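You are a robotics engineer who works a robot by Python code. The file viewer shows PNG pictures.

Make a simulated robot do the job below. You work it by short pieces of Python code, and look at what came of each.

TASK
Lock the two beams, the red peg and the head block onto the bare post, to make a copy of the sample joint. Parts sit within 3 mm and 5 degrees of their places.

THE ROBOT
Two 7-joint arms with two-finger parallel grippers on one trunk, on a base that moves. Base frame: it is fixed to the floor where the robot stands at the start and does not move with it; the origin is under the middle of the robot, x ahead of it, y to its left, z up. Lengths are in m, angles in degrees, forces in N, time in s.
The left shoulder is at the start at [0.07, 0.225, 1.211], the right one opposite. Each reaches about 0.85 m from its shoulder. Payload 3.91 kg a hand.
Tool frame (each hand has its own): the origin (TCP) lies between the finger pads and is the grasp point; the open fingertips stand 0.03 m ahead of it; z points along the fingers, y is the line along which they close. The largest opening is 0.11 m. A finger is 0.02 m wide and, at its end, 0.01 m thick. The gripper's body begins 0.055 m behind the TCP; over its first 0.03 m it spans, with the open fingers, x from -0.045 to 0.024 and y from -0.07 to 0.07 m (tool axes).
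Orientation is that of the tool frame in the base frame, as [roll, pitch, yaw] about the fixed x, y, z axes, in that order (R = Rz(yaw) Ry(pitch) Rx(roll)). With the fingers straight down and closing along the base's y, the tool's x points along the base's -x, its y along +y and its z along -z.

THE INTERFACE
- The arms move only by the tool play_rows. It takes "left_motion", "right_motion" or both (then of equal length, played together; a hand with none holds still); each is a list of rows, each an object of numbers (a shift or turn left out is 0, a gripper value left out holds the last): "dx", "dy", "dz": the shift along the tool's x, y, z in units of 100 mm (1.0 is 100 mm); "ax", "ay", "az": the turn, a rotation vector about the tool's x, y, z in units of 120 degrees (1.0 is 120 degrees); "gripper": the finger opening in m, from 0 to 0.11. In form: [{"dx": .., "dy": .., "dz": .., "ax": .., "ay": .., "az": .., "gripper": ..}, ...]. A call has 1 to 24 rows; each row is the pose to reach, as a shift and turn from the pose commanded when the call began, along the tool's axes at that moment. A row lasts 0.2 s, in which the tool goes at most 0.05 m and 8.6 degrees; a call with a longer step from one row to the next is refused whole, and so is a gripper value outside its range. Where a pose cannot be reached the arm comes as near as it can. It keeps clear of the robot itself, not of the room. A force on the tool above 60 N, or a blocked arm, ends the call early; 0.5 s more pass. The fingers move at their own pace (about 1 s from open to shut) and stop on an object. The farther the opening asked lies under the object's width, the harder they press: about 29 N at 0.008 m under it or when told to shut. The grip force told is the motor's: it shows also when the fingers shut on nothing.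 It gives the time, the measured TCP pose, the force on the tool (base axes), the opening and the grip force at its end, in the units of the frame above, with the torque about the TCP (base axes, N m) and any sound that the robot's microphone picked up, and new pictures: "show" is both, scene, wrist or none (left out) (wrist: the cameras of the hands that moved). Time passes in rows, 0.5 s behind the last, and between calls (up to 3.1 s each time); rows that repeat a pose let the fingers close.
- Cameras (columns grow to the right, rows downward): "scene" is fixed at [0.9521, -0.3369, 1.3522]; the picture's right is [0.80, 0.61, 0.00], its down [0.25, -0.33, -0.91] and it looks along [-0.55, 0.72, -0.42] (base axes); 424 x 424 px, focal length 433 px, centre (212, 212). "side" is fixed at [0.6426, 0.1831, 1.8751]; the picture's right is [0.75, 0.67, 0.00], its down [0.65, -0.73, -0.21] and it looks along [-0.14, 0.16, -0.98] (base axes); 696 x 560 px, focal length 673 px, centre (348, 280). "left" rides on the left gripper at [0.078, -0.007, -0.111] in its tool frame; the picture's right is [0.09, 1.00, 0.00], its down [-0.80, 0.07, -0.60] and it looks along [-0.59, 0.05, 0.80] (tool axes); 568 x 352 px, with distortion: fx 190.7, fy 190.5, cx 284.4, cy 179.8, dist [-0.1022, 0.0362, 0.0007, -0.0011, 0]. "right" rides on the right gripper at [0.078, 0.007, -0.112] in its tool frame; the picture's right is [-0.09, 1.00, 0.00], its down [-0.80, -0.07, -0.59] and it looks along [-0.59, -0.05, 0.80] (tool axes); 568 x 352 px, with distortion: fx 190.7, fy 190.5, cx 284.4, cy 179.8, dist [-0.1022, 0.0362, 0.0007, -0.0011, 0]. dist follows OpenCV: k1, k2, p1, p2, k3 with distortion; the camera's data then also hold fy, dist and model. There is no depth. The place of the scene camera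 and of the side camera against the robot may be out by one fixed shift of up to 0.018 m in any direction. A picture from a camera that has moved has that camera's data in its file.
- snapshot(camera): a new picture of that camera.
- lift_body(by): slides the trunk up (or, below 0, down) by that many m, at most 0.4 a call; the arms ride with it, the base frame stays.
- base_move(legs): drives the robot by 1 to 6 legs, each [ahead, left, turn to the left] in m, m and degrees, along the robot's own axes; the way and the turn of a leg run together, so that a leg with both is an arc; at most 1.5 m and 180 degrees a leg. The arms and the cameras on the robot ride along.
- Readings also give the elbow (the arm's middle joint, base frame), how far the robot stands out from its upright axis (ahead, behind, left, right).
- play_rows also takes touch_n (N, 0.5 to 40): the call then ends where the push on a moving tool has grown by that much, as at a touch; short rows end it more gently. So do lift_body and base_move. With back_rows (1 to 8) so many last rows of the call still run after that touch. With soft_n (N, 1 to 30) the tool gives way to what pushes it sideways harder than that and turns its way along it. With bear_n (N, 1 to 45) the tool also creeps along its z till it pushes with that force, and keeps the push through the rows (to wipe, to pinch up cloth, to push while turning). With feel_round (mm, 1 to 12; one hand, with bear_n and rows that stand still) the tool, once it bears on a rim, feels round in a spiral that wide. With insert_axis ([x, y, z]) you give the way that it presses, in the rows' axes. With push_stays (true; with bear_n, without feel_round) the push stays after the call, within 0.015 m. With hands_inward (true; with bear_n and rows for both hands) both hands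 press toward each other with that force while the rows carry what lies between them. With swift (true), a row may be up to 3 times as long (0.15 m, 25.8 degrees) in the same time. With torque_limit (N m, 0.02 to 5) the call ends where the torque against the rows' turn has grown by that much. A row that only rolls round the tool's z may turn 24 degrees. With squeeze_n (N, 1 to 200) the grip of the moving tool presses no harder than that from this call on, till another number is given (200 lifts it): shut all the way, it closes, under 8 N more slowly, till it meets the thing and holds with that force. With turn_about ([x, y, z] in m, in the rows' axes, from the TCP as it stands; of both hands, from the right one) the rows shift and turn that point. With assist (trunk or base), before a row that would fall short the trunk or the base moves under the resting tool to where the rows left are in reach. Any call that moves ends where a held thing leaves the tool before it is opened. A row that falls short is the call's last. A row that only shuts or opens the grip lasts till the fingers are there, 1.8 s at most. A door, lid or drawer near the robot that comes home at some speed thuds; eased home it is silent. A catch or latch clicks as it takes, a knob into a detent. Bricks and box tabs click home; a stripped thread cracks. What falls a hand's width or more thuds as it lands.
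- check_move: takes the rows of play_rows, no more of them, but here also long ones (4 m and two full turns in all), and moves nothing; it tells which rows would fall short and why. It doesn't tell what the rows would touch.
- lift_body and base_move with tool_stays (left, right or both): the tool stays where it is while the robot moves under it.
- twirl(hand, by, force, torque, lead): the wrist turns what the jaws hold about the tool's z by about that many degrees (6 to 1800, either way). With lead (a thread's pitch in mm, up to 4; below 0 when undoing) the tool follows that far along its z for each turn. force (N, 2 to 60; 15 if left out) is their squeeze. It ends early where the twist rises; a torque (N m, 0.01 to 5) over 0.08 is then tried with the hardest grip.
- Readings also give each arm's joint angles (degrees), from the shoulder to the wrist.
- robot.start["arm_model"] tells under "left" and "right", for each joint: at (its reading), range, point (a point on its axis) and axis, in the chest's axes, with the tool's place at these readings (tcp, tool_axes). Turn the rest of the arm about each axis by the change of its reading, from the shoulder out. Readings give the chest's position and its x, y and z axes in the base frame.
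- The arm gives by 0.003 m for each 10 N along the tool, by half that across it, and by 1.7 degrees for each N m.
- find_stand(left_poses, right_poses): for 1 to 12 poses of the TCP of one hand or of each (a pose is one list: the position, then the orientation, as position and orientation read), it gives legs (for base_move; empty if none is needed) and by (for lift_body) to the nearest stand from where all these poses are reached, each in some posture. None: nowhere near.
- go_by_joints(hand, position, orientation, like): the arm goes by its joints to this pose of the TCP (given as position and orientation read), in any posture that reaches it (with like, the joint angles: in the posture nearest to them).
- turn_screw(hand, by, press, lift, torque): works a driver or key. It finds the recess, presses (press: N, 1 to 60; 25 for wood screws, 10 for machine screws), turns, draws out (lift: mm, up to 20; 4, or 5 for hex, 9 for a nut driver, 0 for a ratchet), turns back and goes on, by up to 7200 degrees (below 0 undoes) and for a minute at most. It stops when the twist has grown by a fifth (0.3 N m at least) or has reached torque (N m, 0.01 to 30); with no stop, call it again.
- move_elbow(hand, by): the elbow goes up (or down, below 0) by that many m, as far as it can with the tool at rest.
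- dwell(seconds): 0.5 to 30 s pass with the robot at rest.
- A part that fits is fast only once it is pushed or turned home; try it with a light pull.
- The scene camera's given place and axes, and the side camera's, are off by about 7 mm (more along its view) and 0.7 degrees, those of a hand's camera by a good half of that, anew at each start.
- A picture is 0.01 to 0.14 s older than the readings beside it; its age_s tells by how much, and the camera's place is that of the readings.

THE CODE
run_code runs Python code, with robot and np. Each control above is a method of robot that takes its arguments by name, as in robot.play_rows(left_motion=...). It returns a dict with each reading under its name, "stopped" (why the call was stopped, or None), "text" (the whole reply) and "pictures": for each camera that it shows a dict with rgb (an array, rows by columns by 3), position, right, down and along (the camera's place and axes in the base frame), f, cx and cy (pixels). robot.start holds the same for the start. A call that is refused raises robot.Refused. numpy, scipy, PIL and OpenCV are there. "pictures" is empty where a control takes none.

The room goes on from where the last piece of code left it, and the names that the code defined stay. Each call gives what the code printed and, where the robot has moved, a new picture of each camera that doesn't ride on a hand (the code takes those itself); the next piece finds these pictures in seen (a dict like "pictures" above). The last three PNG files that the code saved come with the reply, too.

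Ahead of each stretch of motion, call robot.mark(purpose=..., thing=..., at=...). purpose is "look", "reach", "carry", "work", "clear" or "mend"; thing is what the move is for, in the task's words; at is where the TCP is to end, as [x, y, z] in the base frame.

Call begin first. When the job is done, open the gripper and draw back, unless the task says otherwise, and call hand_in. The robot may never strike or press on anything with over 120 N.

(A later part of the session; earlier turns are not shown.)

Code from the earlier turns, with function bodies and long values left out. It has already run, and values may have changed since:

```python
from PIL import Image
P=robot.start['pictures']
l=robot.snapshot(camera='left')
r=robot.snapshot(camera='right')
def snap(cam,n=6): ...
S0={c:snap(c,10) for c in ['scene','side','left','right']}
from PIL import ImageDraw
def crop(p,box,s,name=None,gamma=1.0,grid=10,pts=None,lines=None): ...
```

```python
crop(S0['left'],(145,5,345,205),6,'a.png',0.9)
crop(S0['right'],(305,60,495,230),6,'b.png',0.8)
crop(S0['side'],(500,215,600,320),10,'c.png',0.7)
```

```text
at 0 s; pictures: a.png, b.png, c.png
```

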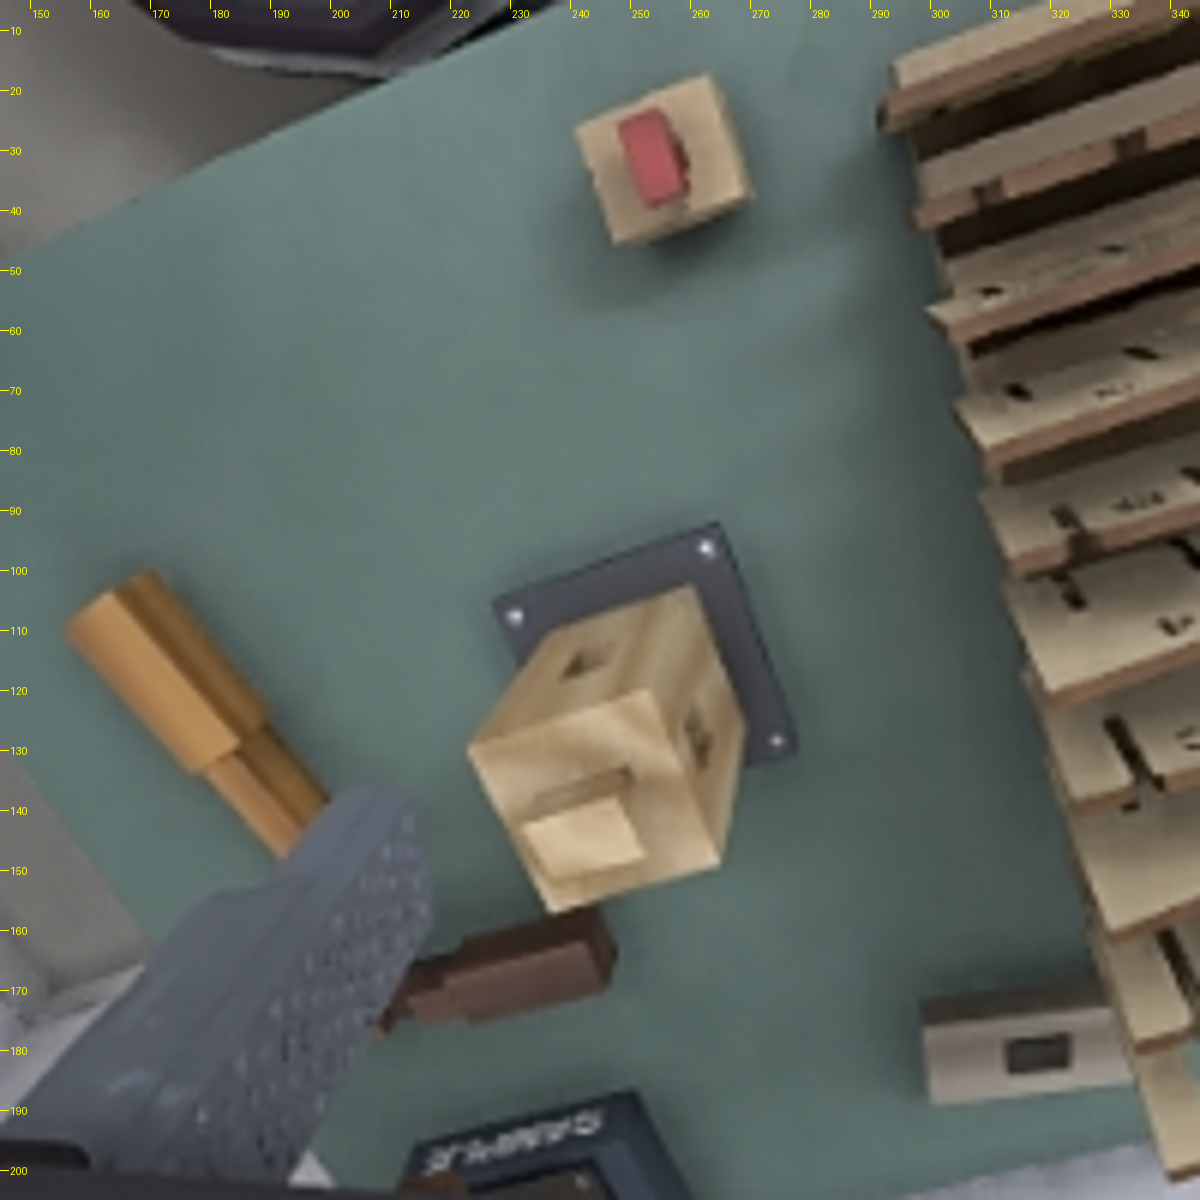

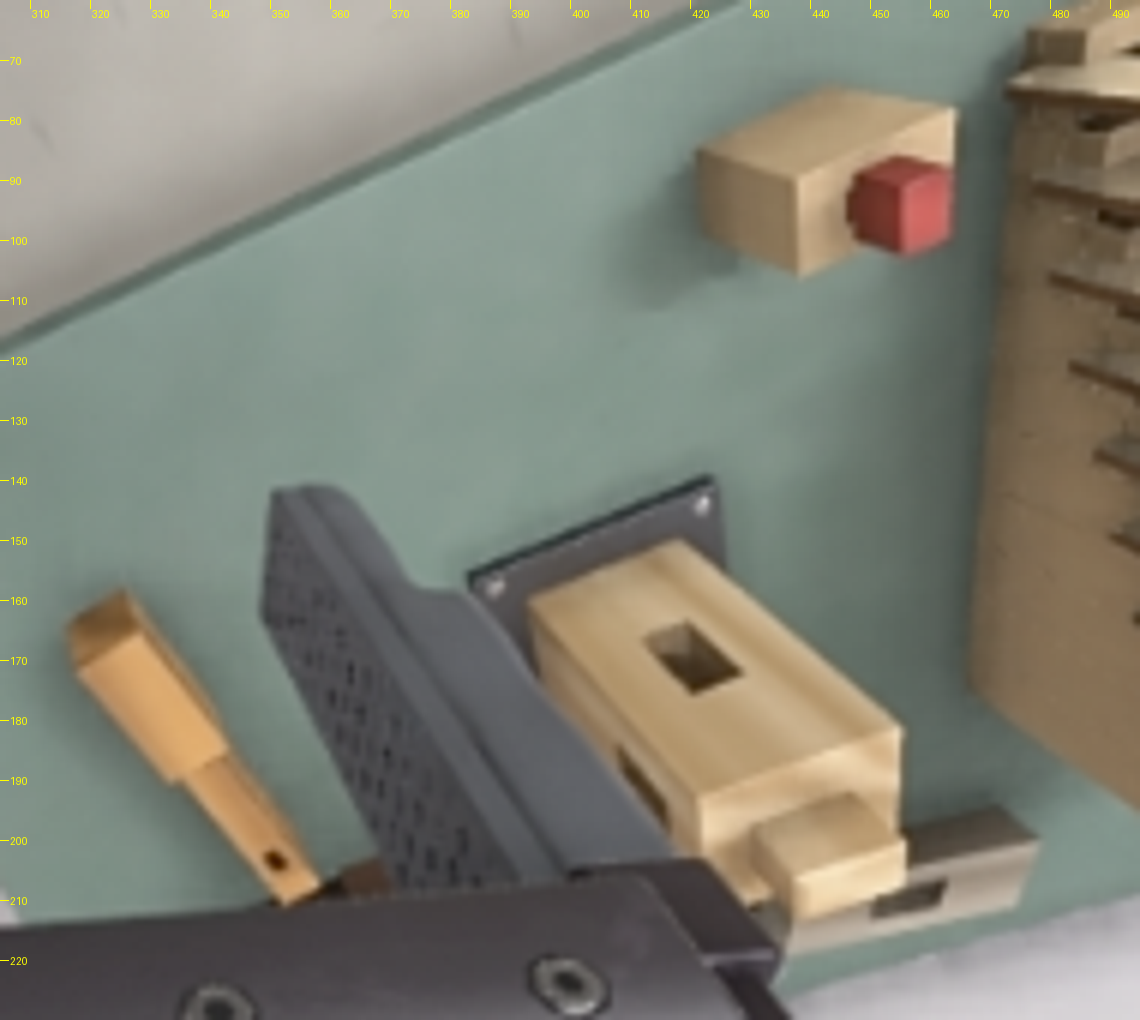

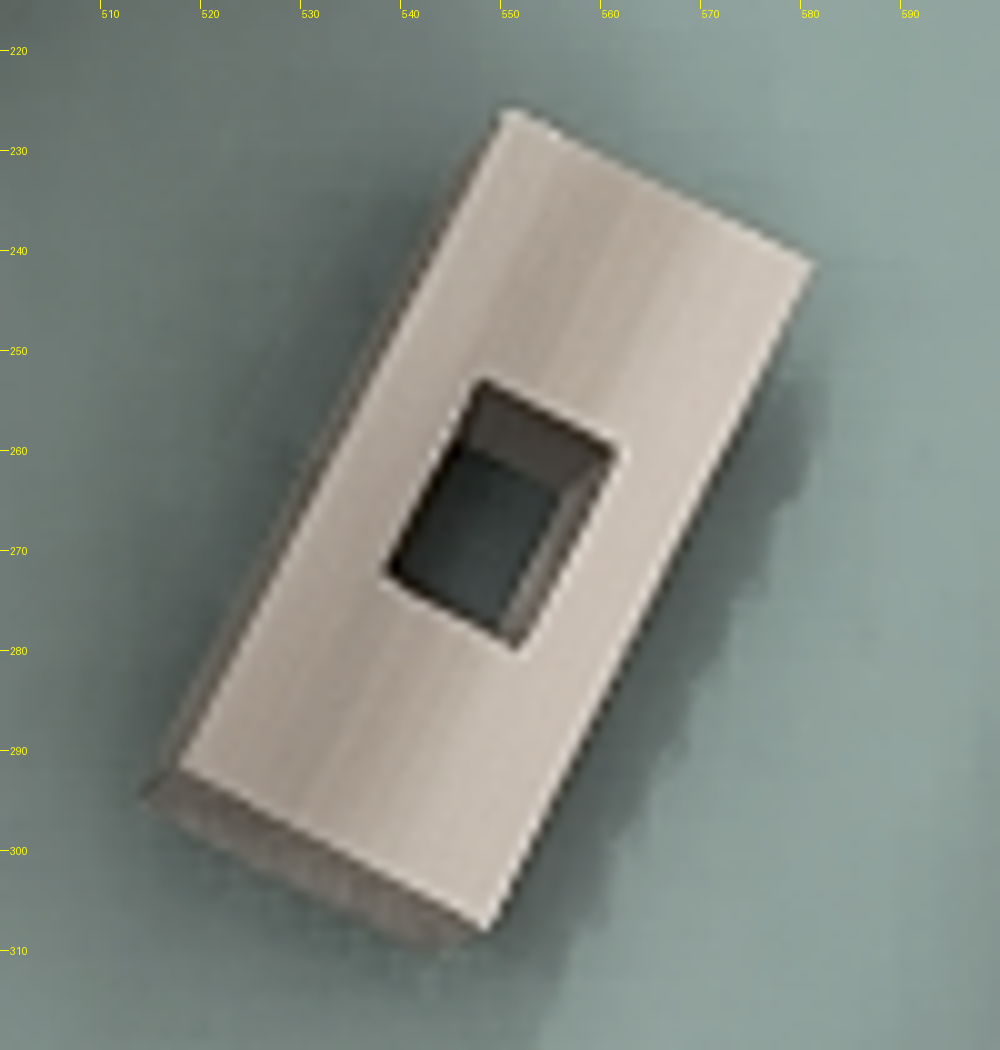

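```python
from scipy.spatial.transform import Rotation as Rot
from scipy.optimize import least_squares
np.set_printoptions(precision=4,suppress=True,linewidth=160)
def camRt(p,corr=None):
    R=np.array([p['right'],p['down'],p['along']]).T
    U,_,Vt=np.linalg.svd(R); R=U@Vt; t=np.array(p['position'],float)
    if corr is not None:
        t=t+R@corr[:3]; R=R@Rot.from_rotvec(corr[3:6]).as_matrix()
    return R,t
def proj(p,X,corr=None):
    R,t=camRt(p,corr); Xc=(np.atleast_2d(X)-t)@R
    x=Xc[:,0]/Xc[:,2]; y=Xc[:,1]/Xc[:,2]
    if 'dist' in p:
        k1,k2,p1,p2,k3=p['dist']; r2=x*x+y*y; g=1+k1*r2+k2*r2*r2
        x,y=x*g+2*p1*x*y+p2*(r2+2*x*x), y*g+p1*(r2+2*y*y)+2*p2*x*y
    return np.stack([p['f']*x+p['cx'],p.get('fy',p['f'])*y+p['cy']],1)
def ray(p,uv,corr=None):
    R,t=camRt(p,corr)
    xd=(uv[0]-p['cx'])/p['f']; yd=(uv[1]-p['cy'])/p.get('fy',p['f']); x,y=xd,yd
    if 'dist' in p:
        k1,k2,p1,p2,k3=p['dist']
        for i in range(30):
            r2=x*x+y*y; g=1+k1*r2+k2*r2*r2
            x,y=(xd-2*p1*x*y-p2*(r2+2*x*x))/g,(yd-p1*(r2+2*y*y)-2*p2*x*y)/g
    d=R@np.array([x,y,1.]); return t,d/np.linalg.norm(d)
def onz(p,uv,z,corr=None):
    t,d=ray(p,uv,corr); return t+d*(z-t[2])/d[2]
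def tri(rs):
    A=np.zeros((3,3));b=np.zeros(3)
    for t,d in rs:
        M=np.eye(3)-np.outer(d,d);A+=M;b+=M@t
    X=np.linalg.solve(A,b); return X,[np.linalg.norm(np.cross(X-t,d)) for t,d in rs]
def Rz(a): return Rot.from_euler('z',a,degrees=True).as_matrix()
# model points
def fr(m,n,u,v,z): return np.array([m[n+'x'],m[n+'y'],m['zt']])+Rz(m[n+'a'])@np.array([u,v,z])
obs=[]
def O(cam,off,s,lst):
    for f,xy in lst: obs.append((cam,f,(off[0]+xy[0]/s,off[1]+xy[1]/s)))
top=lambda a,b:(lambda m:fr(m,'p',a*m['pw'],b*m['pw'],m['ph']))
bot=lambda a,b:(lambda m:fr(m,'p',a*m['pw'],b*m['pw'],m['plh']))
scr=lambda a,b:(lambda m:fr(m,'p',a*m['sw'],b*m['sw'],m['plh']+0.001))
plt_=lambda a,b,h=1:(lambda m:fr(m,'p',a*m['plw'],b*m['plw'],m['plh']*h))
mo2=lambda a,b,c:(lambda m:fr(m,'p',a*m['mw'],b*m['pw'],m['z2']+c*m['mh']))
mo1=lambda a,b,c:(lambda m:fr(m,'p',a*m['pw'],b*m['mw'],m['z1']+c*m['mh']))
O('side',(260,170),7,[(top(-1,1),(720,495)),(top(1,1),(1045,608)),(top(1,-1),(935,930)),(top(-1,-1),(604,815)),(bot(-1,-1),(604,938)),(bot(1,-1),(892,1038)),
 (scr(1,1),(1051,726)),(scr(1,-1),(923,1101)),(scr(-1,-1),(539,963)),(plt_(-1,-1),(495,988)),(plt_(1,-1),(945,1149)),(plt_(1,1),(1100,708)),(plt_(-1,1),(655,553)),
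 (mo2(-1,-1,1),(714,875)),(mo2(1,-1,1),(812,909)),(mo2(1,-1,-1),(806,942)),(mo2(-1,-1,-1),(713,910))])
O('scene',(165,195),9,[(top(-1,1),(686,181)),(top(1,1),(979,217)),(top(1,-1),(932,349)),(top(-1,-1),(622,304)),(bot(-1,-1),(603,824)),(bot(1,-1),(897,876)),
 (scr(1,-1),(931,912)),(scr(1,1),(981,706)),(plt_(-1,-1),(498,864)),(plt_(1,-1),(963,945)),(plt_(1,1),(1026,699)),(plt_(-1,-1,0),(500,892)),(plt_(1,-1,0),(961,974)),
 (mo2(-1,-1,1),(722,413)),(mo2(1,-1,1),(818,426)),(mo2(1,-1,-1),(809,587)),(mo2(-1,-1,-1),(719,573))])
O('left',(145,5),6,[(top(-1,-1),(468,748)),(top(-1,1),(648,688)),(top(1,1),(720,864)),(top(1,-1),(553,913)),(bot(-1,1),(695,585)),(bot(1,1),(746,730)),
 (scr(-1,-1),(515,616)),(scr(-1,1),(706,547)),(scr(1,1),(777,741)),(plt_(-1,-1),(493,601)),(plt_(-1,1),(719,521)),(plt_(1,1),(798,750))])
O('right',(305,60),6,[(top(-1,-1),(697,797)),(top(-1,1),(902,728)),(bot(-1,-1),(528,600)),(bot(-1,1),(682,539)),(scr(-1,-1),(494,584)),(scr(-1,1),(702,502)),
 (mo1(-1,-1,-1),(643,640)),(mo1(-1,1,-1),(692,621)),(mo1(-1,1,1),(743,677)),(mo1(-1,-1,1),(693,695))])
# beams: origin at shoulder, u toward the tip
bm=lambda n,e,s,h:(lambda m:fr(m,n,-e*m['bl'],s*m['bw'],h*m['bh']))
ph_=lambda a,b:(lambda m:fr(m,'o',m['hu']+a*m['hl'],b*m['hw'],m['bh']))
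nt=lambda k,s:(lambda m:fr(m,'d',m[k],s*m['tw'],m['bh']))
O('side',(245,345),6,[(bm('o',1,1,1),(79,216)),(bm('o',1,-1,1),(59,345)),(bm('o',0,1,1),(391,265)),(bm('o',0,-1,1),(372,395)),
 (bm('d',1,-1,1),(1070,60)),(bm('d',1,1,1),(1189,104)),(bm('d',0,1,1),(1082,401)),(bm('d',0,-1,1),(960,355)),
 (ph_(-1,1),(655,351)),(ph_(1,1),(716,360)),(ph_(1,-1),(712,396)),(ph_(-1,-1),(650,387)),
 (nt('n0',-1),(946,455)),(nt('n0',1),(1025,486)),(nt('n1',-1),(916,540)),(nt('n1',1),(993,571))])
O('scene',(155,285),7,[(bm('o',1,1,1),(87,203)),(bm('o',1,-1,1),(67,284)),(bm('o',0,1,1),(388,223)),(bm('o',0,-1,1),(379,302)),(bm('o',1,-1,0),(72,404)),(bm('o',0,-1,0),(379,425)),
 (bm('d',1,-1,1),(996,89)),(bm('d',1,1,1),(1108,107)),(bm('d',0,1,1),(1078,287)),(bm('d',0,-1,1),(953,263)),(bm('d',0,1,0),(1063,405)),(bm('d',0,-1,0),(944,378)),
 (ph_(-1,1),(659,267)),(ph_(1,1),(719,272)),(ph_(1,-1),(720,294)),(ph_(-1,-1),(658,290)),
 (nt('n0',-1),(964,321)),(nt('n0',1),(1045,337)),(nt('n1',-1),(948,380)),(nt('n1',1),(1036,397))])
O('left',(145,5),6,[(bm('o',1,-1,1),(65,628)),(bm('o',1,1,1),(113,593)),(bm('o',0,1,1),(241,746)),(bm('o',0,-1,1),(193,775)),(bm('o',1,1,0),(152,568))])
O('right',(305,60),6,[(bm('o',1,-1,1),(77,673)),(bm('o',1,1,1),(137,635)),(bm('o',0,1,1),(227,753)),(bm('o',0,-1,1),(171,785)),(bm('o',1,1,0),(126,589))])
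# head block: u short, v long
hb=lambda a,b,h=1:(lambda m:fr(m,'h',a*m['Hw'],b*m['Hl'],h*m['Hh']))
hh=lambda a,b,h=1:(lambda m:fr(m,'h',a*m['Hmw'],b*m['Hml'],h*m['Hh']))
O('side',(500,215),10,[(hb(-1,1),(510,103)),(hb(1,1),(817,263)),(hb(1,-1),(487,932)),(hb(-1,-1),(180,765)),(hb(-1,-1,0),(138,797)),
 (hh(-1,1),(482,376)),(hh(1,1),(621,448)),(hh(1,-1),(520,653)),(hh(-1,-1),(382,576))])
O('scene',(324,220),7,[(hb(-1,1),(254,196)),(hb(1,1),(417,229)),(hb(1,-1),(384,407)),(hb(-1,-1),(204,367)),(hh(-1,1),(282,260)),(hh(1,1),(360,274)),(hh(1,-1),(351,329)),(hh(-1,-1),(271,314))])
O('left',(145,5),6,[(hb(-1,-1),(922,1027)),(hb(1,-1),(931,1104))])
# peg stand and peg head
st=lambda a,b,h=1:(lambda m:fr(m,'s',a*m['Sw'],b*m['Sl'],h*m['Sh']))
pg=lambda a,b,k='gz1':(lambda m:fr(m,'s',a*m['gl'],b*m['gw'],m[k]))
O('side',(260,170),7,[(st(-1,1),(144,75)),(st(1,1),(291,126)),(st(1,-1),(216,314)),(st(-1,-1),(68,262)),(st(1,-1,0),(238,388)),(st(-1,-1,0),(96,339)),
 (pg(-1,1),(131,119)),(pg(1,1),(227,151)),(pg(1,-1),(208,200)),(pg(-1,-1),(112,167))])
O('scene',(165,195),9,[(st(-1,-1),(97,381)),(st(1,-1),(222,397)),(st(1,-1,0),(221,585)),(st(-1,-1,0),(100,565)),(st(1,1,0),(272,503)),(pg(-1,-1),(136,274)),(pg(1,-1),(224,284)),(pg(1,1),(235,265))])
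O('left',(145,5),6,[(st(-1,-1),(574,128)),(st(-1,1),(709,73)),(st(1,-1),(615,246)),(pg(-1,-1),(617,121)),(pg(-1,1),(657,106)),(pg(1,-1),(648,208))])
O('right',(305,60),6,[(st(-1,-1),(799,177)),(st(-1,1),(956,107)),(st(1,-1),(801,277)),(st(-1,-1,0),(697,151)),(st(1,-1,0),(703,231)),(pg(-1,-1),(901,177)),(pg(-1,1),(948,160)),(pg(1,-1),(903,256)),(pg(1,1),(951,236))])
m0=dict(zt=0.8,px=0.53,py=0.36,pa=23,pw=0.035,ph=0.15,plh=0.008,sw=0.045,plw=0.055,mw=0.011,mh=0.02,z1=0.09,z2=0.11,
 ox=0.58,oy=0.18,oa=33,dx=0.7,dy=0.28,da=-68,bl=0.08,bw=0.016,bh=0.04,hu=0.08,hl=0.008,hw=0.005,n0=0.024,n1=0.046,tw=0.01,
 hx=0.7,hy=0.58,ha=15,Hw=0.025,Hl=0.06,Hh=0.03,Hmw=0.012,Hml=0.018,sx=0.34,sy=0.38,sa=23,Sw=0.017,Sl=0.022,Sh=0.055,gl=0.012,gw=0.006,gz1=0.08)
keys=list(m0); cams=['side','scene','left','right']
def unpack(x):
    return dict(zip(keys,x[:len(keys)])),{c:x[len(keys)+6*i:len(keys)+6*i+6] for i,c in enumerate(cams)}
def res(x):
    m,C=unpack(x); r=[]
    for c in cams:
        oo=[o for o in obs if o[0]==c]
        r.append(((proj(S0[c],np.array([o[1](m) for o in oo]),C[c])-np.array([o[2] for o in oo]))/0.4).ravel())
    for c in cams:
        sp,sa=(0.011,0.7) if c in('side','scene') else (0.003,0.35)
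        r.append(C[c][:3]/sp); r.append(C[c][3:]/np.radians(sa))
    return np.concatenate(r)
sol=least_squares(res,np.r_[[m0[k] for k in keys],np.zeros(24)],loss='soft_l1',x_scale='jac')
M,C=unpack(sol.x); sd=np.sqrt(np.diag(np.linalg.inv(sol.jac.T@sol.jac)))
for i,k in enumerate(keys): print(k,round(M[k],4),'+-',round(sd[i],4),end=' | ')
print(); 
for c in cams: print(c,C[c][:3],np.degrees(C[c][3:]))
r=res(sol.x); print(np.sqrt(np.mean(r**2))*0.4,np.abs(r).max()*0.4)
```

```text
zt 0.8022 +- 0.0052 | px 0.5269 +- 0.003 | py 0.3562 +- 0.0028 | pa 22.5541 +- 0.2833 | pw 0.035 +- 0.0003 | ph 0.1495 +- 0.0014 | plh 0.0084 +- 0.0006 | sw 0.0465 +- 0.0005 | plw 0.055 +- 0.0005 | mw 0.0106 +- 0.0003 | mh 0.0204 +- 0.0005 | z1 0.0819 +- 0.0012 | z2 0.1052 +- 0.0011 | ox 0.5687 +- 0.0033 | oy 0.158 +- 0.0028 | oa 33.8512 +- 0.2976 | dx 0.6966 +- 0.004 | dy 0.2576 +- 0.0029 | da -69.3486 +- 0.3297 | bl 0.0801 +- 0.0008 | bw 0.016 +- 0.0002 | bh 0.0391 +- 0.0006 | hu 0.0775 +- 0.0008 | hl 0.0078 +- 0.0002 | hw 0.0045 +- 0.0003 | n0 0.0243 +- 0.0006 | n1 0.0468 +- 0.0006 | tw 0.0104 +- 0.0003 | hx 0.7105 +- 0.0043 | hy 0.5722 +- 0.0041 | ha 13.6221 +- 0.3328 | Hw 0.0272 +- 0.0004 | Hl 0.0622 +- 0.0006 | Hh 0.0285 +- 0.001 | Hmw 0.0123 +- 0.0003 | Hml 0.019 +- 0.0004 | sx 0.327 +- 0.0026 | sy 0.3658 +- 0.0028 | sa 22.6028 +- 0.4612 | Sw 0.0178 +- 0.0003 | Sl 0.0238 +- 0.0003 | Sh 0.0574 +- 0.0009 | gl 0.0121 +- 0.0003 | gw 0.0064 +- 0.0003 | gz1 0.0806 +- 0.001 | 
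side [-0.0112  0.0056 -0.0049] [-0.0875 -0.1098 -0.4631]
scene [0.0005 0.0094 0.001 ] [ 0.4034 -0.4411 -1.1577]
left [-0.0005  0.0007  0.0006] [-0.1298  0.0148 -0.1074]
right [ 0.0013 -0.0006 -0.0009] [ 0.2156 -0.2335  0.0688]
0.27598555978870737 1.0884680031524567
at 0 s; pictures: none, as the robot has not moved
```

```python
def loc(n,X,m=None):
    m=m or M
    return Rz(m[n+'a']).T@(np.array(X)-np.array([m[n+'x'],m[n+'y'],m['zt']]))
def R_(cam,off,s,xy): return ray(S0[cam],(off[0]+xy[0]/s,off[1]+xy[1]/s),C[cam])
def Z_(cam,off,s,xy,z): return onz(S0[cam],(off[0]+xy[0]/s,off[1]+xy[1]/s),z,C[cam])
zt=M['zt']
print('orange tip')
for xy in [(392,289),(378,373),(745,342),(738,428),(805,347),(797,436),(818,365),(811,425)]: print(loc('o',Z_('side',(245,345),6,xy,zt+M['bh'])))
print('dark tip')
for xy in [(846,728),(925,757),(843,740),(915,771),(980,364),(1058,395)]: print(loc('d',Z_('side',(245,345),6,xy,zt+M['bh'])))
for xy in [(907,654),(991,671)]: print(loc('d',Z_('scene',(155,285),7,xy,zt+0.002)))
for xy in [(919,527),(1007,540),(921,545),(998,558)]: print(loc('d',Z_('scene',(155,285),7,xy,zt+M['bh'])))
print('tenon')
for a,b in [((741,749),(745,183)),((862,787),(857,192)),((917,613),(880,127))]:
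    X,e=tri([R_('side',(260,170),7,a),R_('scene',(165,195),9,b)]); print(loc('p',X),e)
print('sample')
for n,a,b in [('screw v+',(447,222),(335,698)),('screw v-',(316,653),(357,950)),('dark end top v+',(162,252),(98,417)),('dark end top v-',(108,410),(97,491)),('dark sh top v-',(510,556),(470,552)),
   ('post top u-v+',(660,304),(494,247)),('post top u-v-',(549,682),(533,405)),('head top u-v+',(789,174),(548,77)),('head top u-v-',(593,870),(620,356)),('head bot u-v-',(556,847),(594,482)),('orange end top',(489,1139),(662,763)),('orange end bot',(440,1106),(620,932)),('hole',(805,438),(640,175))]:
    X,e=tri([R_('side',(435,390),7,a),R_('scene',(324,220),7,b)]); print(n,loc('p',X),X,np.round(e,4))
print('rack')
for n,a,b in [('rack far bottom',(485,222),(317.5,255.5))]:
    X,e=tri([R_('side',(0,0),1,a),R_('scene',(0,0),1,b)]); print(n,loc('p',X),X,np.round(e,4))
for xy in [(161,434),(305,85),(440,540),(655,122),(580,410)]: X=Z_('side',(0,0),1,xy,zt); print('table',loc('p',X),X)
crop(S0['side'],(290,20,570,240),4.5,'a.png',0.7,grid=20)
crop(S0['scene'],(185,140,345,270),7,'b.png',0.6)
```

```text
orange tip
[0.0013 0.0102 0.0391]
[ 0.0011 -0.011   0.0391]
[0.0918 0.0102 0.0391]
[ 0.093  -0.0112  0.0391]
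[0.107  0.0112 0.0391]
[ 0.108  -0.011   0.0391]
[0.1108 0.0072 0.0391]
[ 0.1111 -0.0078  0.0391]
dark tip
[ 0.0959 -0.0104  0.0391]
[0.0951 0.0103 0.0391]
[ 0.0988 -0.01    0.0391]
[0.0992 0.0092 0.0391]
[ 0.0004 -0.0106  0.0391]
[0.0004 0.0104 0.0391]
[ 0.1006 -0.0093  0.002 ]
[0.0996 0.0101 0.002 ]
[ 0.0991 -0.0099  0.0391]
[0.0968 0.0099 0.0391]
[ 0.1046 -0.0086  0.0391]
[0.1031 0.0086 0.0391]
tenon
[-0.0118 -0.0191  0.1761] [np.float64(0.00025344430356320086), np.float64(0.00025344430356308875)]
[ 0.0133 -0.0184  0.1771] [np.float64(0.00048535890592869764), np.float64(0.000485358905928762)]
[0.0121 0.0183 0.1774] [np.float64(0.0006118370617189193), np.float64(0.0006118370617188274)]
sample
screw v+ [ 0.2401 -0.1342  0.0593] [0.8001 0.3243 0.8615] [0.0003 0.0003]
screw v- [ 0.24   -0.2271  0.0595] [0.8356 0.2385 0.8617] [0.0004 0.0004]
dark end top v+ [ 0.1714 -0.1652  0.149 ] [0.7485 0.2694 0.9512] [0.0006 0.0006]
dark end top v- [ 0.1712 -0.1968  0.1489] [0.7604 0.2401 0.9511] [0.0002 0.0002]
dark sh top v- [ 0.2511 -0.1966  0.1487] [0.8342 0.2709 0.9509] [0.0004 0.0004]
post top u-v+ [ 0.2522 -0.146   0.1982] [0.8157 0.3181 1.0004] [0.0005 0.0005]
post top u-v- [ 0.2525 -0.216   0.1992] [0.8429 0.2535 1.0014] [0. 0.]
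head top u-v+ [ 0.26   -0.1193  0.23  ] [0.8128 0.3457 1.0322] [0.0003 0.0003]
head top u-v- [ 0.2606 -0.243   0.2287] [0.8608 0.2317 1.0309] [0.0004 0.0004]
head bot u-v- [ 0.2614 -0.2425  0.1992] [0.8613 0.2325 1.0014] [0.0003 0.0003]
orange end top [ 0.2715 -0.2956  0.1733] [0.891  0.1873 0.9755] [0.0001 0.0001]
orange end bot [ 0.2716 -0.2967  0.1337] [0.8915 0.1864 0.9359] [0.0001 0.0001]
hole [ 0.275  -0.1617  0.2288] [0.8428 0.3123 1.031 ] [0.0003 0.0003]
rack
rack far bottom [0.1355 0.1744 0.001 ] [0.5851 0.5692 0.8032] [0.0004 0.0004]
table [-0.2382 -0.3254 -0.    ] [ 0.4317 -0.0357  0.8022]
table [-0.2348  0.307  -0.    ] [0.1923 0.5497 0.8022]
table [ 0.2201 -0.327  -0.    ] [0.8555 0.1386 0.8022]
table [ 0.3578  0.4455 -0.    ] [0.6864 0.9048 0.8022]
table [ 0.3673 -0.0693 -0.    ] [0.8926 0.4331 0.8022]
at 0 s; pictures: a.png, b.png
```

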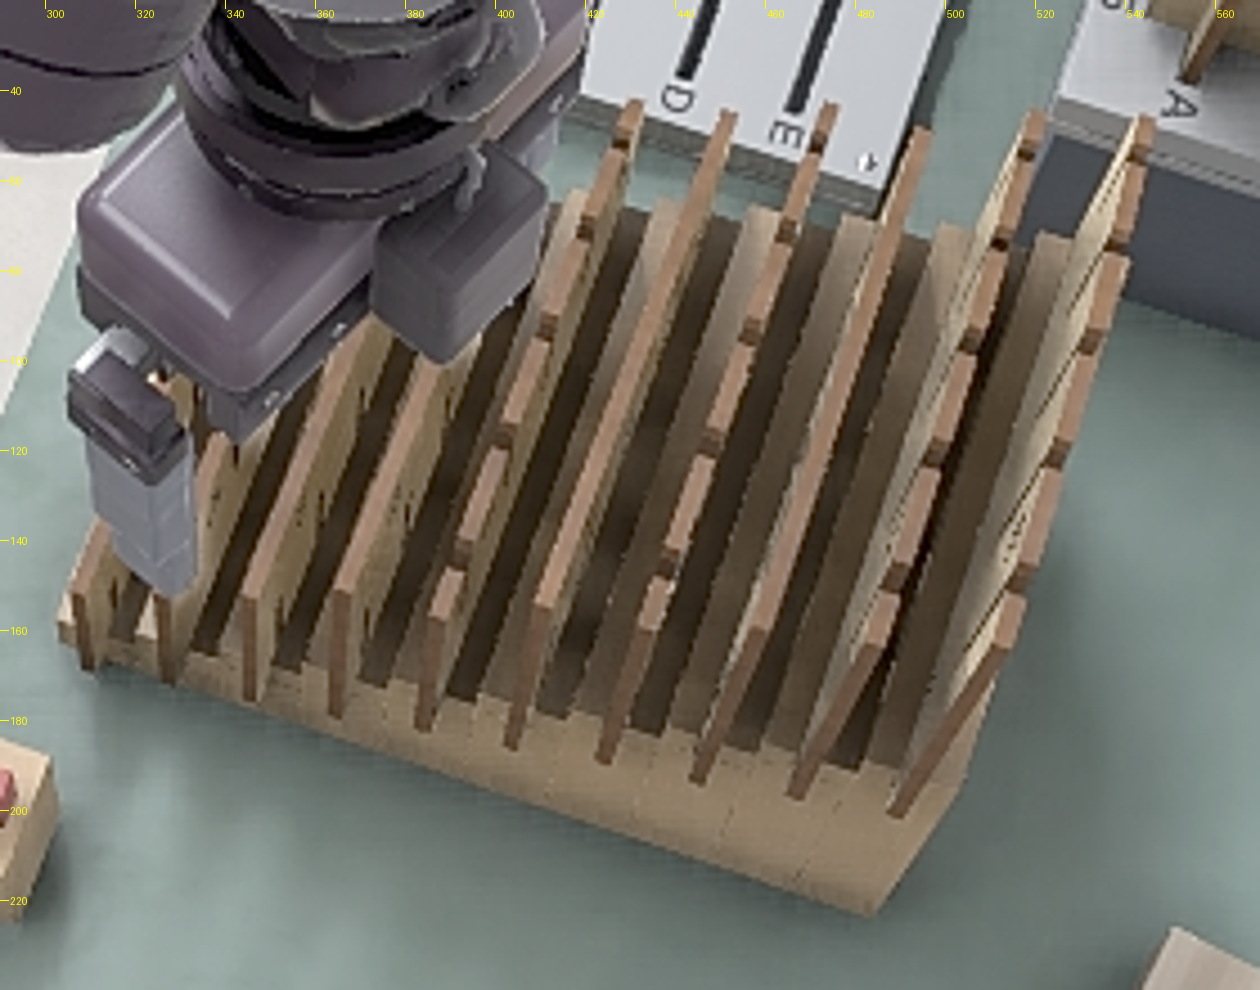

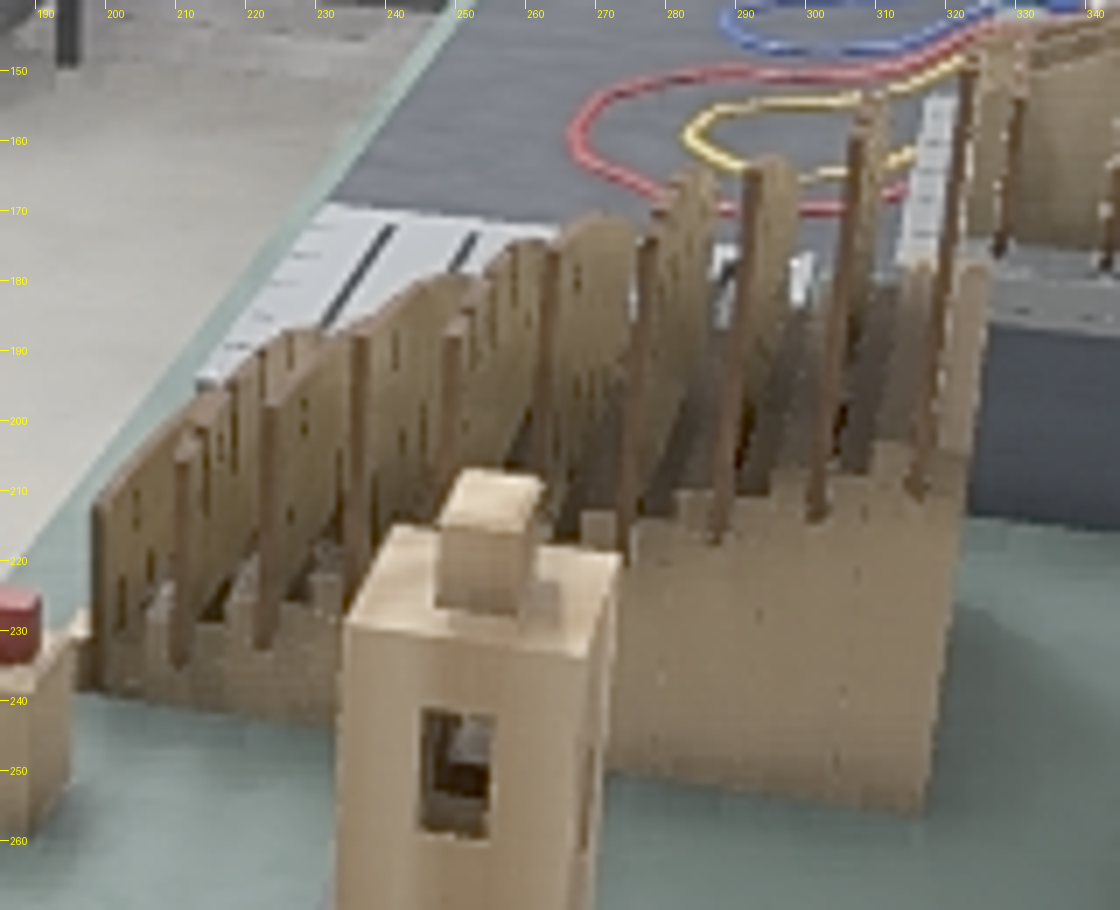

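```python
AM=robot.start['arm_model']
def fk(h,q,full=False):
    a=AM[h]; R=np.eye(3); t=np.zeros(3); pts=[];axs=[]
    for i in range(7):
        p=np.array(a['point'][i]); w=np.array(a['axis'][i]); w=w/np.linalg.norm(w)
        pts.append(R@p+t); axs.append(R@w)
        Ri=Rot.from_rotvec(w*np.radians(q[i]-a['at'][i])).as_matrix()
        t=t+R@(p-Ri@p); R=R@Ri
    P=R@np.array(a['tcp'])+t; Rt=R@np.array(a['tool_axes']).T
    return (P,Rt,np.array(pts),np.array(axs)) if full else (P,Rt)
for h in AM:
    P_,R0,pts,axs=fk(h,AM[h]['at'],True)
    q=list(AM[h]['at'])
    for e in [2,10,20,30,45,60,90,120,144]:
        q[3]=e; _,_,pts,_=fk(h,q,True); print(h,e,round(np.linalg.norm(pts[5]-pts[1]),3),round(np.linalg.norm(pts[4]-pts[1]),3),end='; ')
    print()
def Rdown(a,tilt=0):
    # tool -x points along heading a; tilt>0 leans the fingers toward that heading
    return Rz(a)@Rot.from_euler('y',-tilt,degrees=True).as_matrix()@np.diag([-1.,1,-1])
def eul(R): return [float(x) for x in Rot.from_matrix(R).as_euler('xyz',degrees=True)]
def PO(p,R): return [float(x) for x in p]+eul(R)
print(Rdown(0,20))
W=lambda u,v,z: fr(M,'p',u,v,z)
pa=M['pa']
dk=[PO(fr(M,'d',-0.045,0,0.035),Rdown(M['da'])),PO(W(-0.19,0,0.095),Rdown(pa)),PO(W(-0.08,0,0.095),Rdown(pa))]
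og=[PO(fr(M,'o',-0.045,0,0.035),Rdown(M['oa'])),PO(W(0,-0.2,0.12),Rdown(pa+90)),PO(W(0,-0.08,0.12),Rdown(pa+90))]
pe=[PO(fr(M,'s',0,0,0.095),Rdown(pa-90)),PO(W(0,0.047,0.21),Rdown(pa-90))]
he=[PO(fr(M,'h',0,0,0.035),Rdown(M['ha']-90)),PO(W(0,0,0.22),Rdown(pa-90))]
for n,kw in [('dk L',dict(left_poses=dk)),('og L',dict(left_poses=og)),('dk R',dict(right_poses=dk)),('og R',dict(right_poses=og)),('pe L',dict(left_poses=pe)),('he L',dict(left_poses=he)),('all',dict(left_poses=dk+pe+he,right_poses=og)),('all2',dict(left_poses=pe+he,right_poses=og+dk))]:
    try: print(n,robot.find_stand(**kw)['text'])
    except Exception as e: print(n,e)
crop(S0['right'],(190,0,568,160),3.3,'a.png',0.7,grid=20)
crop(S0['scene'],(0,0,212,424),2.8,'b.png',0.5,grid=20)
crop(S0['side'],(0,0,348,560),2.2,'c.png',0.5,grid=20)
```

```text
left 2 0.598 0.586; left 10 0.599 0.586; left 20 0.596 0.583; left 30 0.588 0.575; left 45 0.568 0.556; left 60 0.539 0.527; left 90 0.454 0.442; left 120 0.34 0.327; left 144 0.234 0.219; 
right 2 0.616 0.586; right 10 0.616 0.586; right 20 0.613 0.583; right 30 0.605 0.575; right 45 0.584 0.556; right 60 0.554 0.527; right 90 0.466 0.442; right 120 0.348 0.327; right 144 0.238 0.219; 
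[[-0.9397  0.      0.342 ]
 [ 0.      1.      0.    ]
 [-0.342   0.     -0.9397]]
dk L legs: [[0.15, 0.075, 0.0]]
by: 0.1
og L legs: [[0.075, 0.0, 0.0]]
by: 0.0
dk R legs: [[0.225, 0.3, 0.0]]
by: 0.1
og R legs: [[0.15, 0.15, 0.0]]
by: 0.0
pe L legs: []
by: 0.0
he L legs: [[0.15, 0.15, 0.0]]
by: -0.1
all legs: [[0.15, 0.225, 0.0], [0.0, 0.0, -15.0]]
by: 0.1
all2 legs: [[0.225, 0.3, 0.0], [0.0, 0.0, 15.0]]
by: 0.2
at 0 s; pictures: scene, side, a.png, b.png, c.png
```

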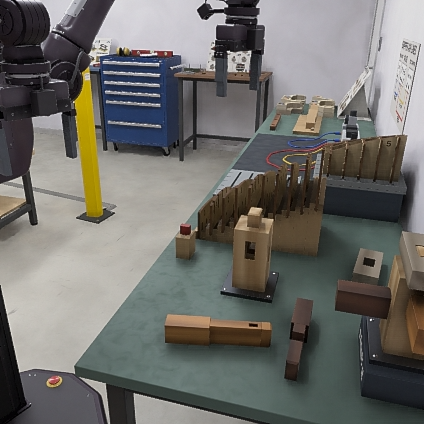

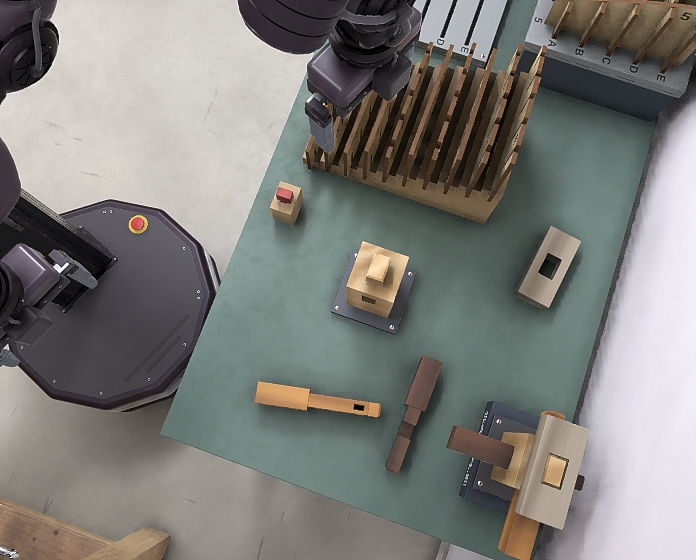

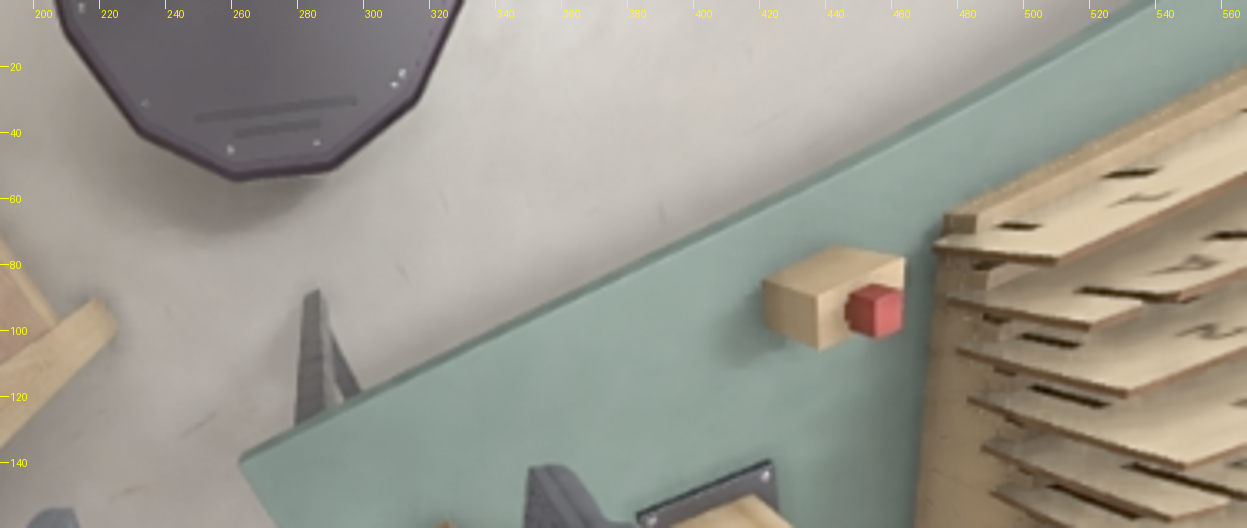

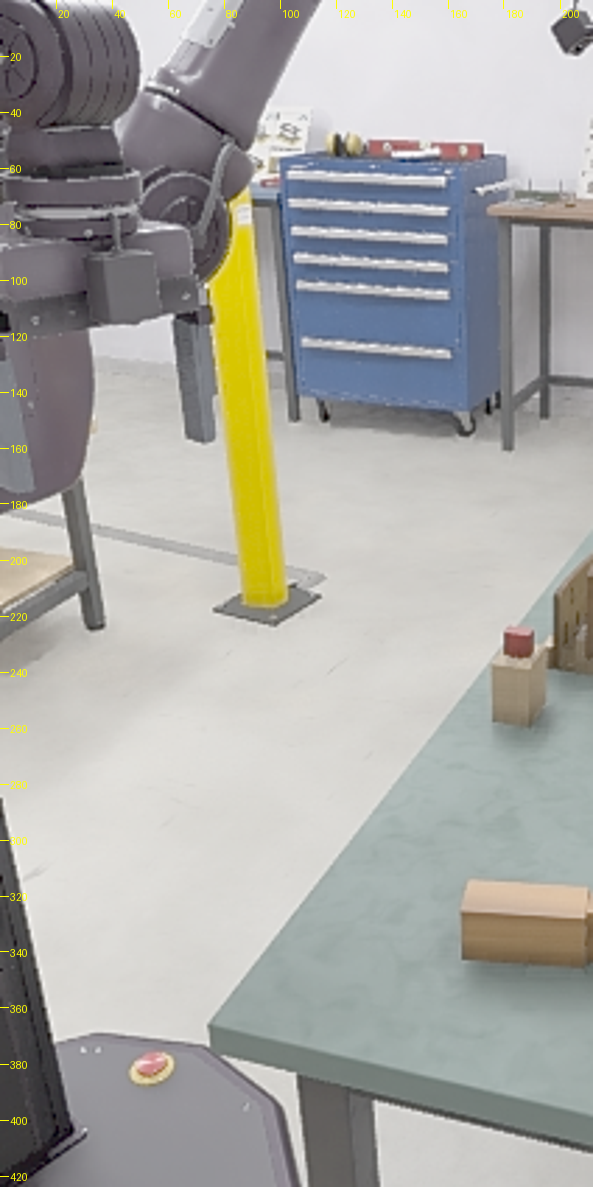

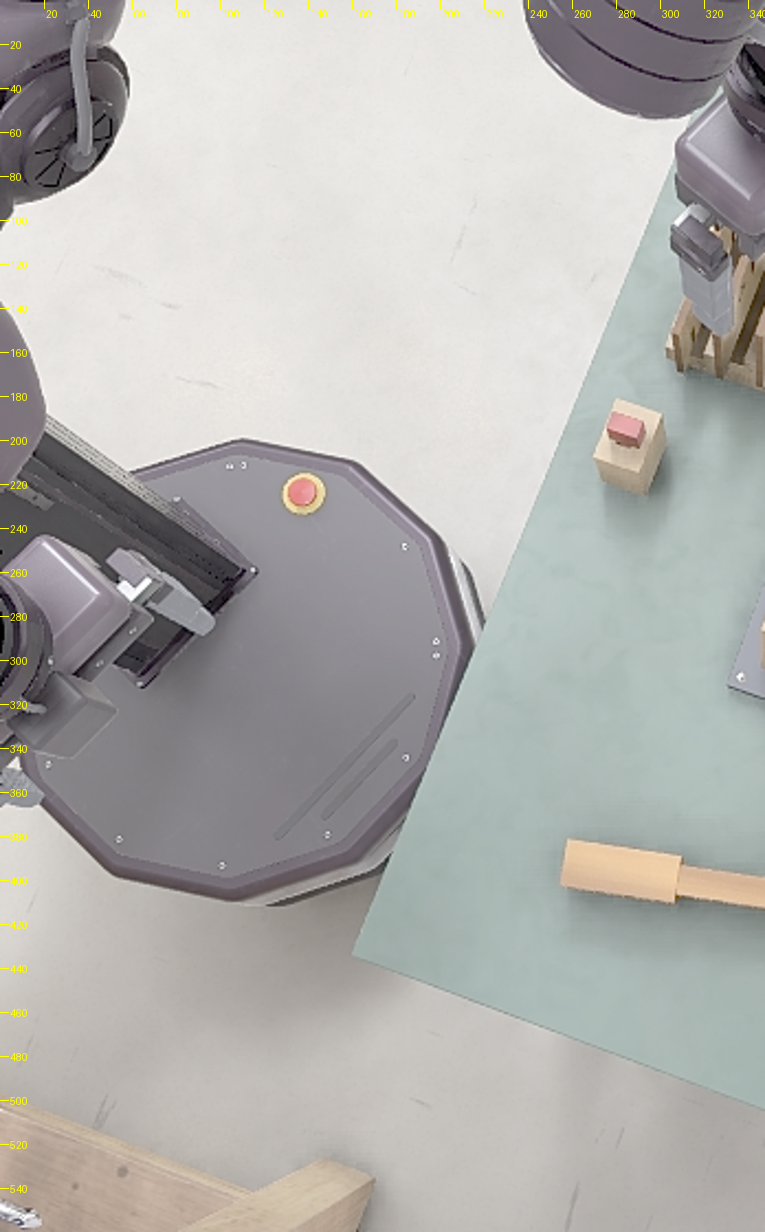

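```python
st0=robot.start
def pose(r,h): return np.array(r[h+'_position'],float),Rot.from_euler('xyz',r[h+'_orientation'],degrees=True).as_matrix()
def boxlines(o,R,lo,hi):
    L=[]
    for ax in range(3):
        a,b=[i for i in range(3) if i!=ax]
        for s in (lo[a],hi[a]):
            for t in (lo[b],hi[b]):
                P=np.zeros((8,3));P[:,ax]=np.linspace(lo[ax],hi[ax],8);P[:,a]=s;P[:,b]=t
                L.append(o+P@R.T)
    return L
for h,cam,box,s,n in [('left','scene',(185,0,295,110),9,'a.png'),('right','scene',(0,0,120,180),6,'b.png'),('right','side',(0,230,130,380),7,'c.png')]:
    p,R=pose(st0,h)
    L=boxlines(p,R,(-0.045,-0.07,-0.085),(0.024,0.07,-0.055))+boxlines(p,R,(-0.01,0.055,-0.03),(0.01,0.065,0.03))+boxlines(p,R,(-0.01,-0.065,-0.03),(0.01,-0.055,0.03))
    crop(S0[cam],box,s,n,0.5,lines=[proj(S0[cam],l,C[cam]) for l in L])
print('leg',Z_('right',(190,0),3.3,(312,292),0))
print('other bench leg',Z_('right',(190,0),3.3,(118,325),0))
for a,b in [((1003,641),(966,70)),((78,596),(100,507)),((543,606),(549,251))]:
    X,e=tri([R_('side',(290,20),4.5,a),R_('scene',(185,140),7,b)]); print('rack top',loc('p',X),np.round(e,4))
```

```text
leg [0.4497 0.0156 0.    ]
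other bench leg [ 0.4717 -0.3604  0.    ]
rack top [0.1182 0.1626 0.2746] [0.0006 0.0006]
rack top [-0.1695  0.1591  0.0842] [0.0004 0.0004]
rack top [-0.0106  0.1607  0.2001] [0.0005 0.0005]
at 0 s; pictures: a.png, b.png, c.png
```

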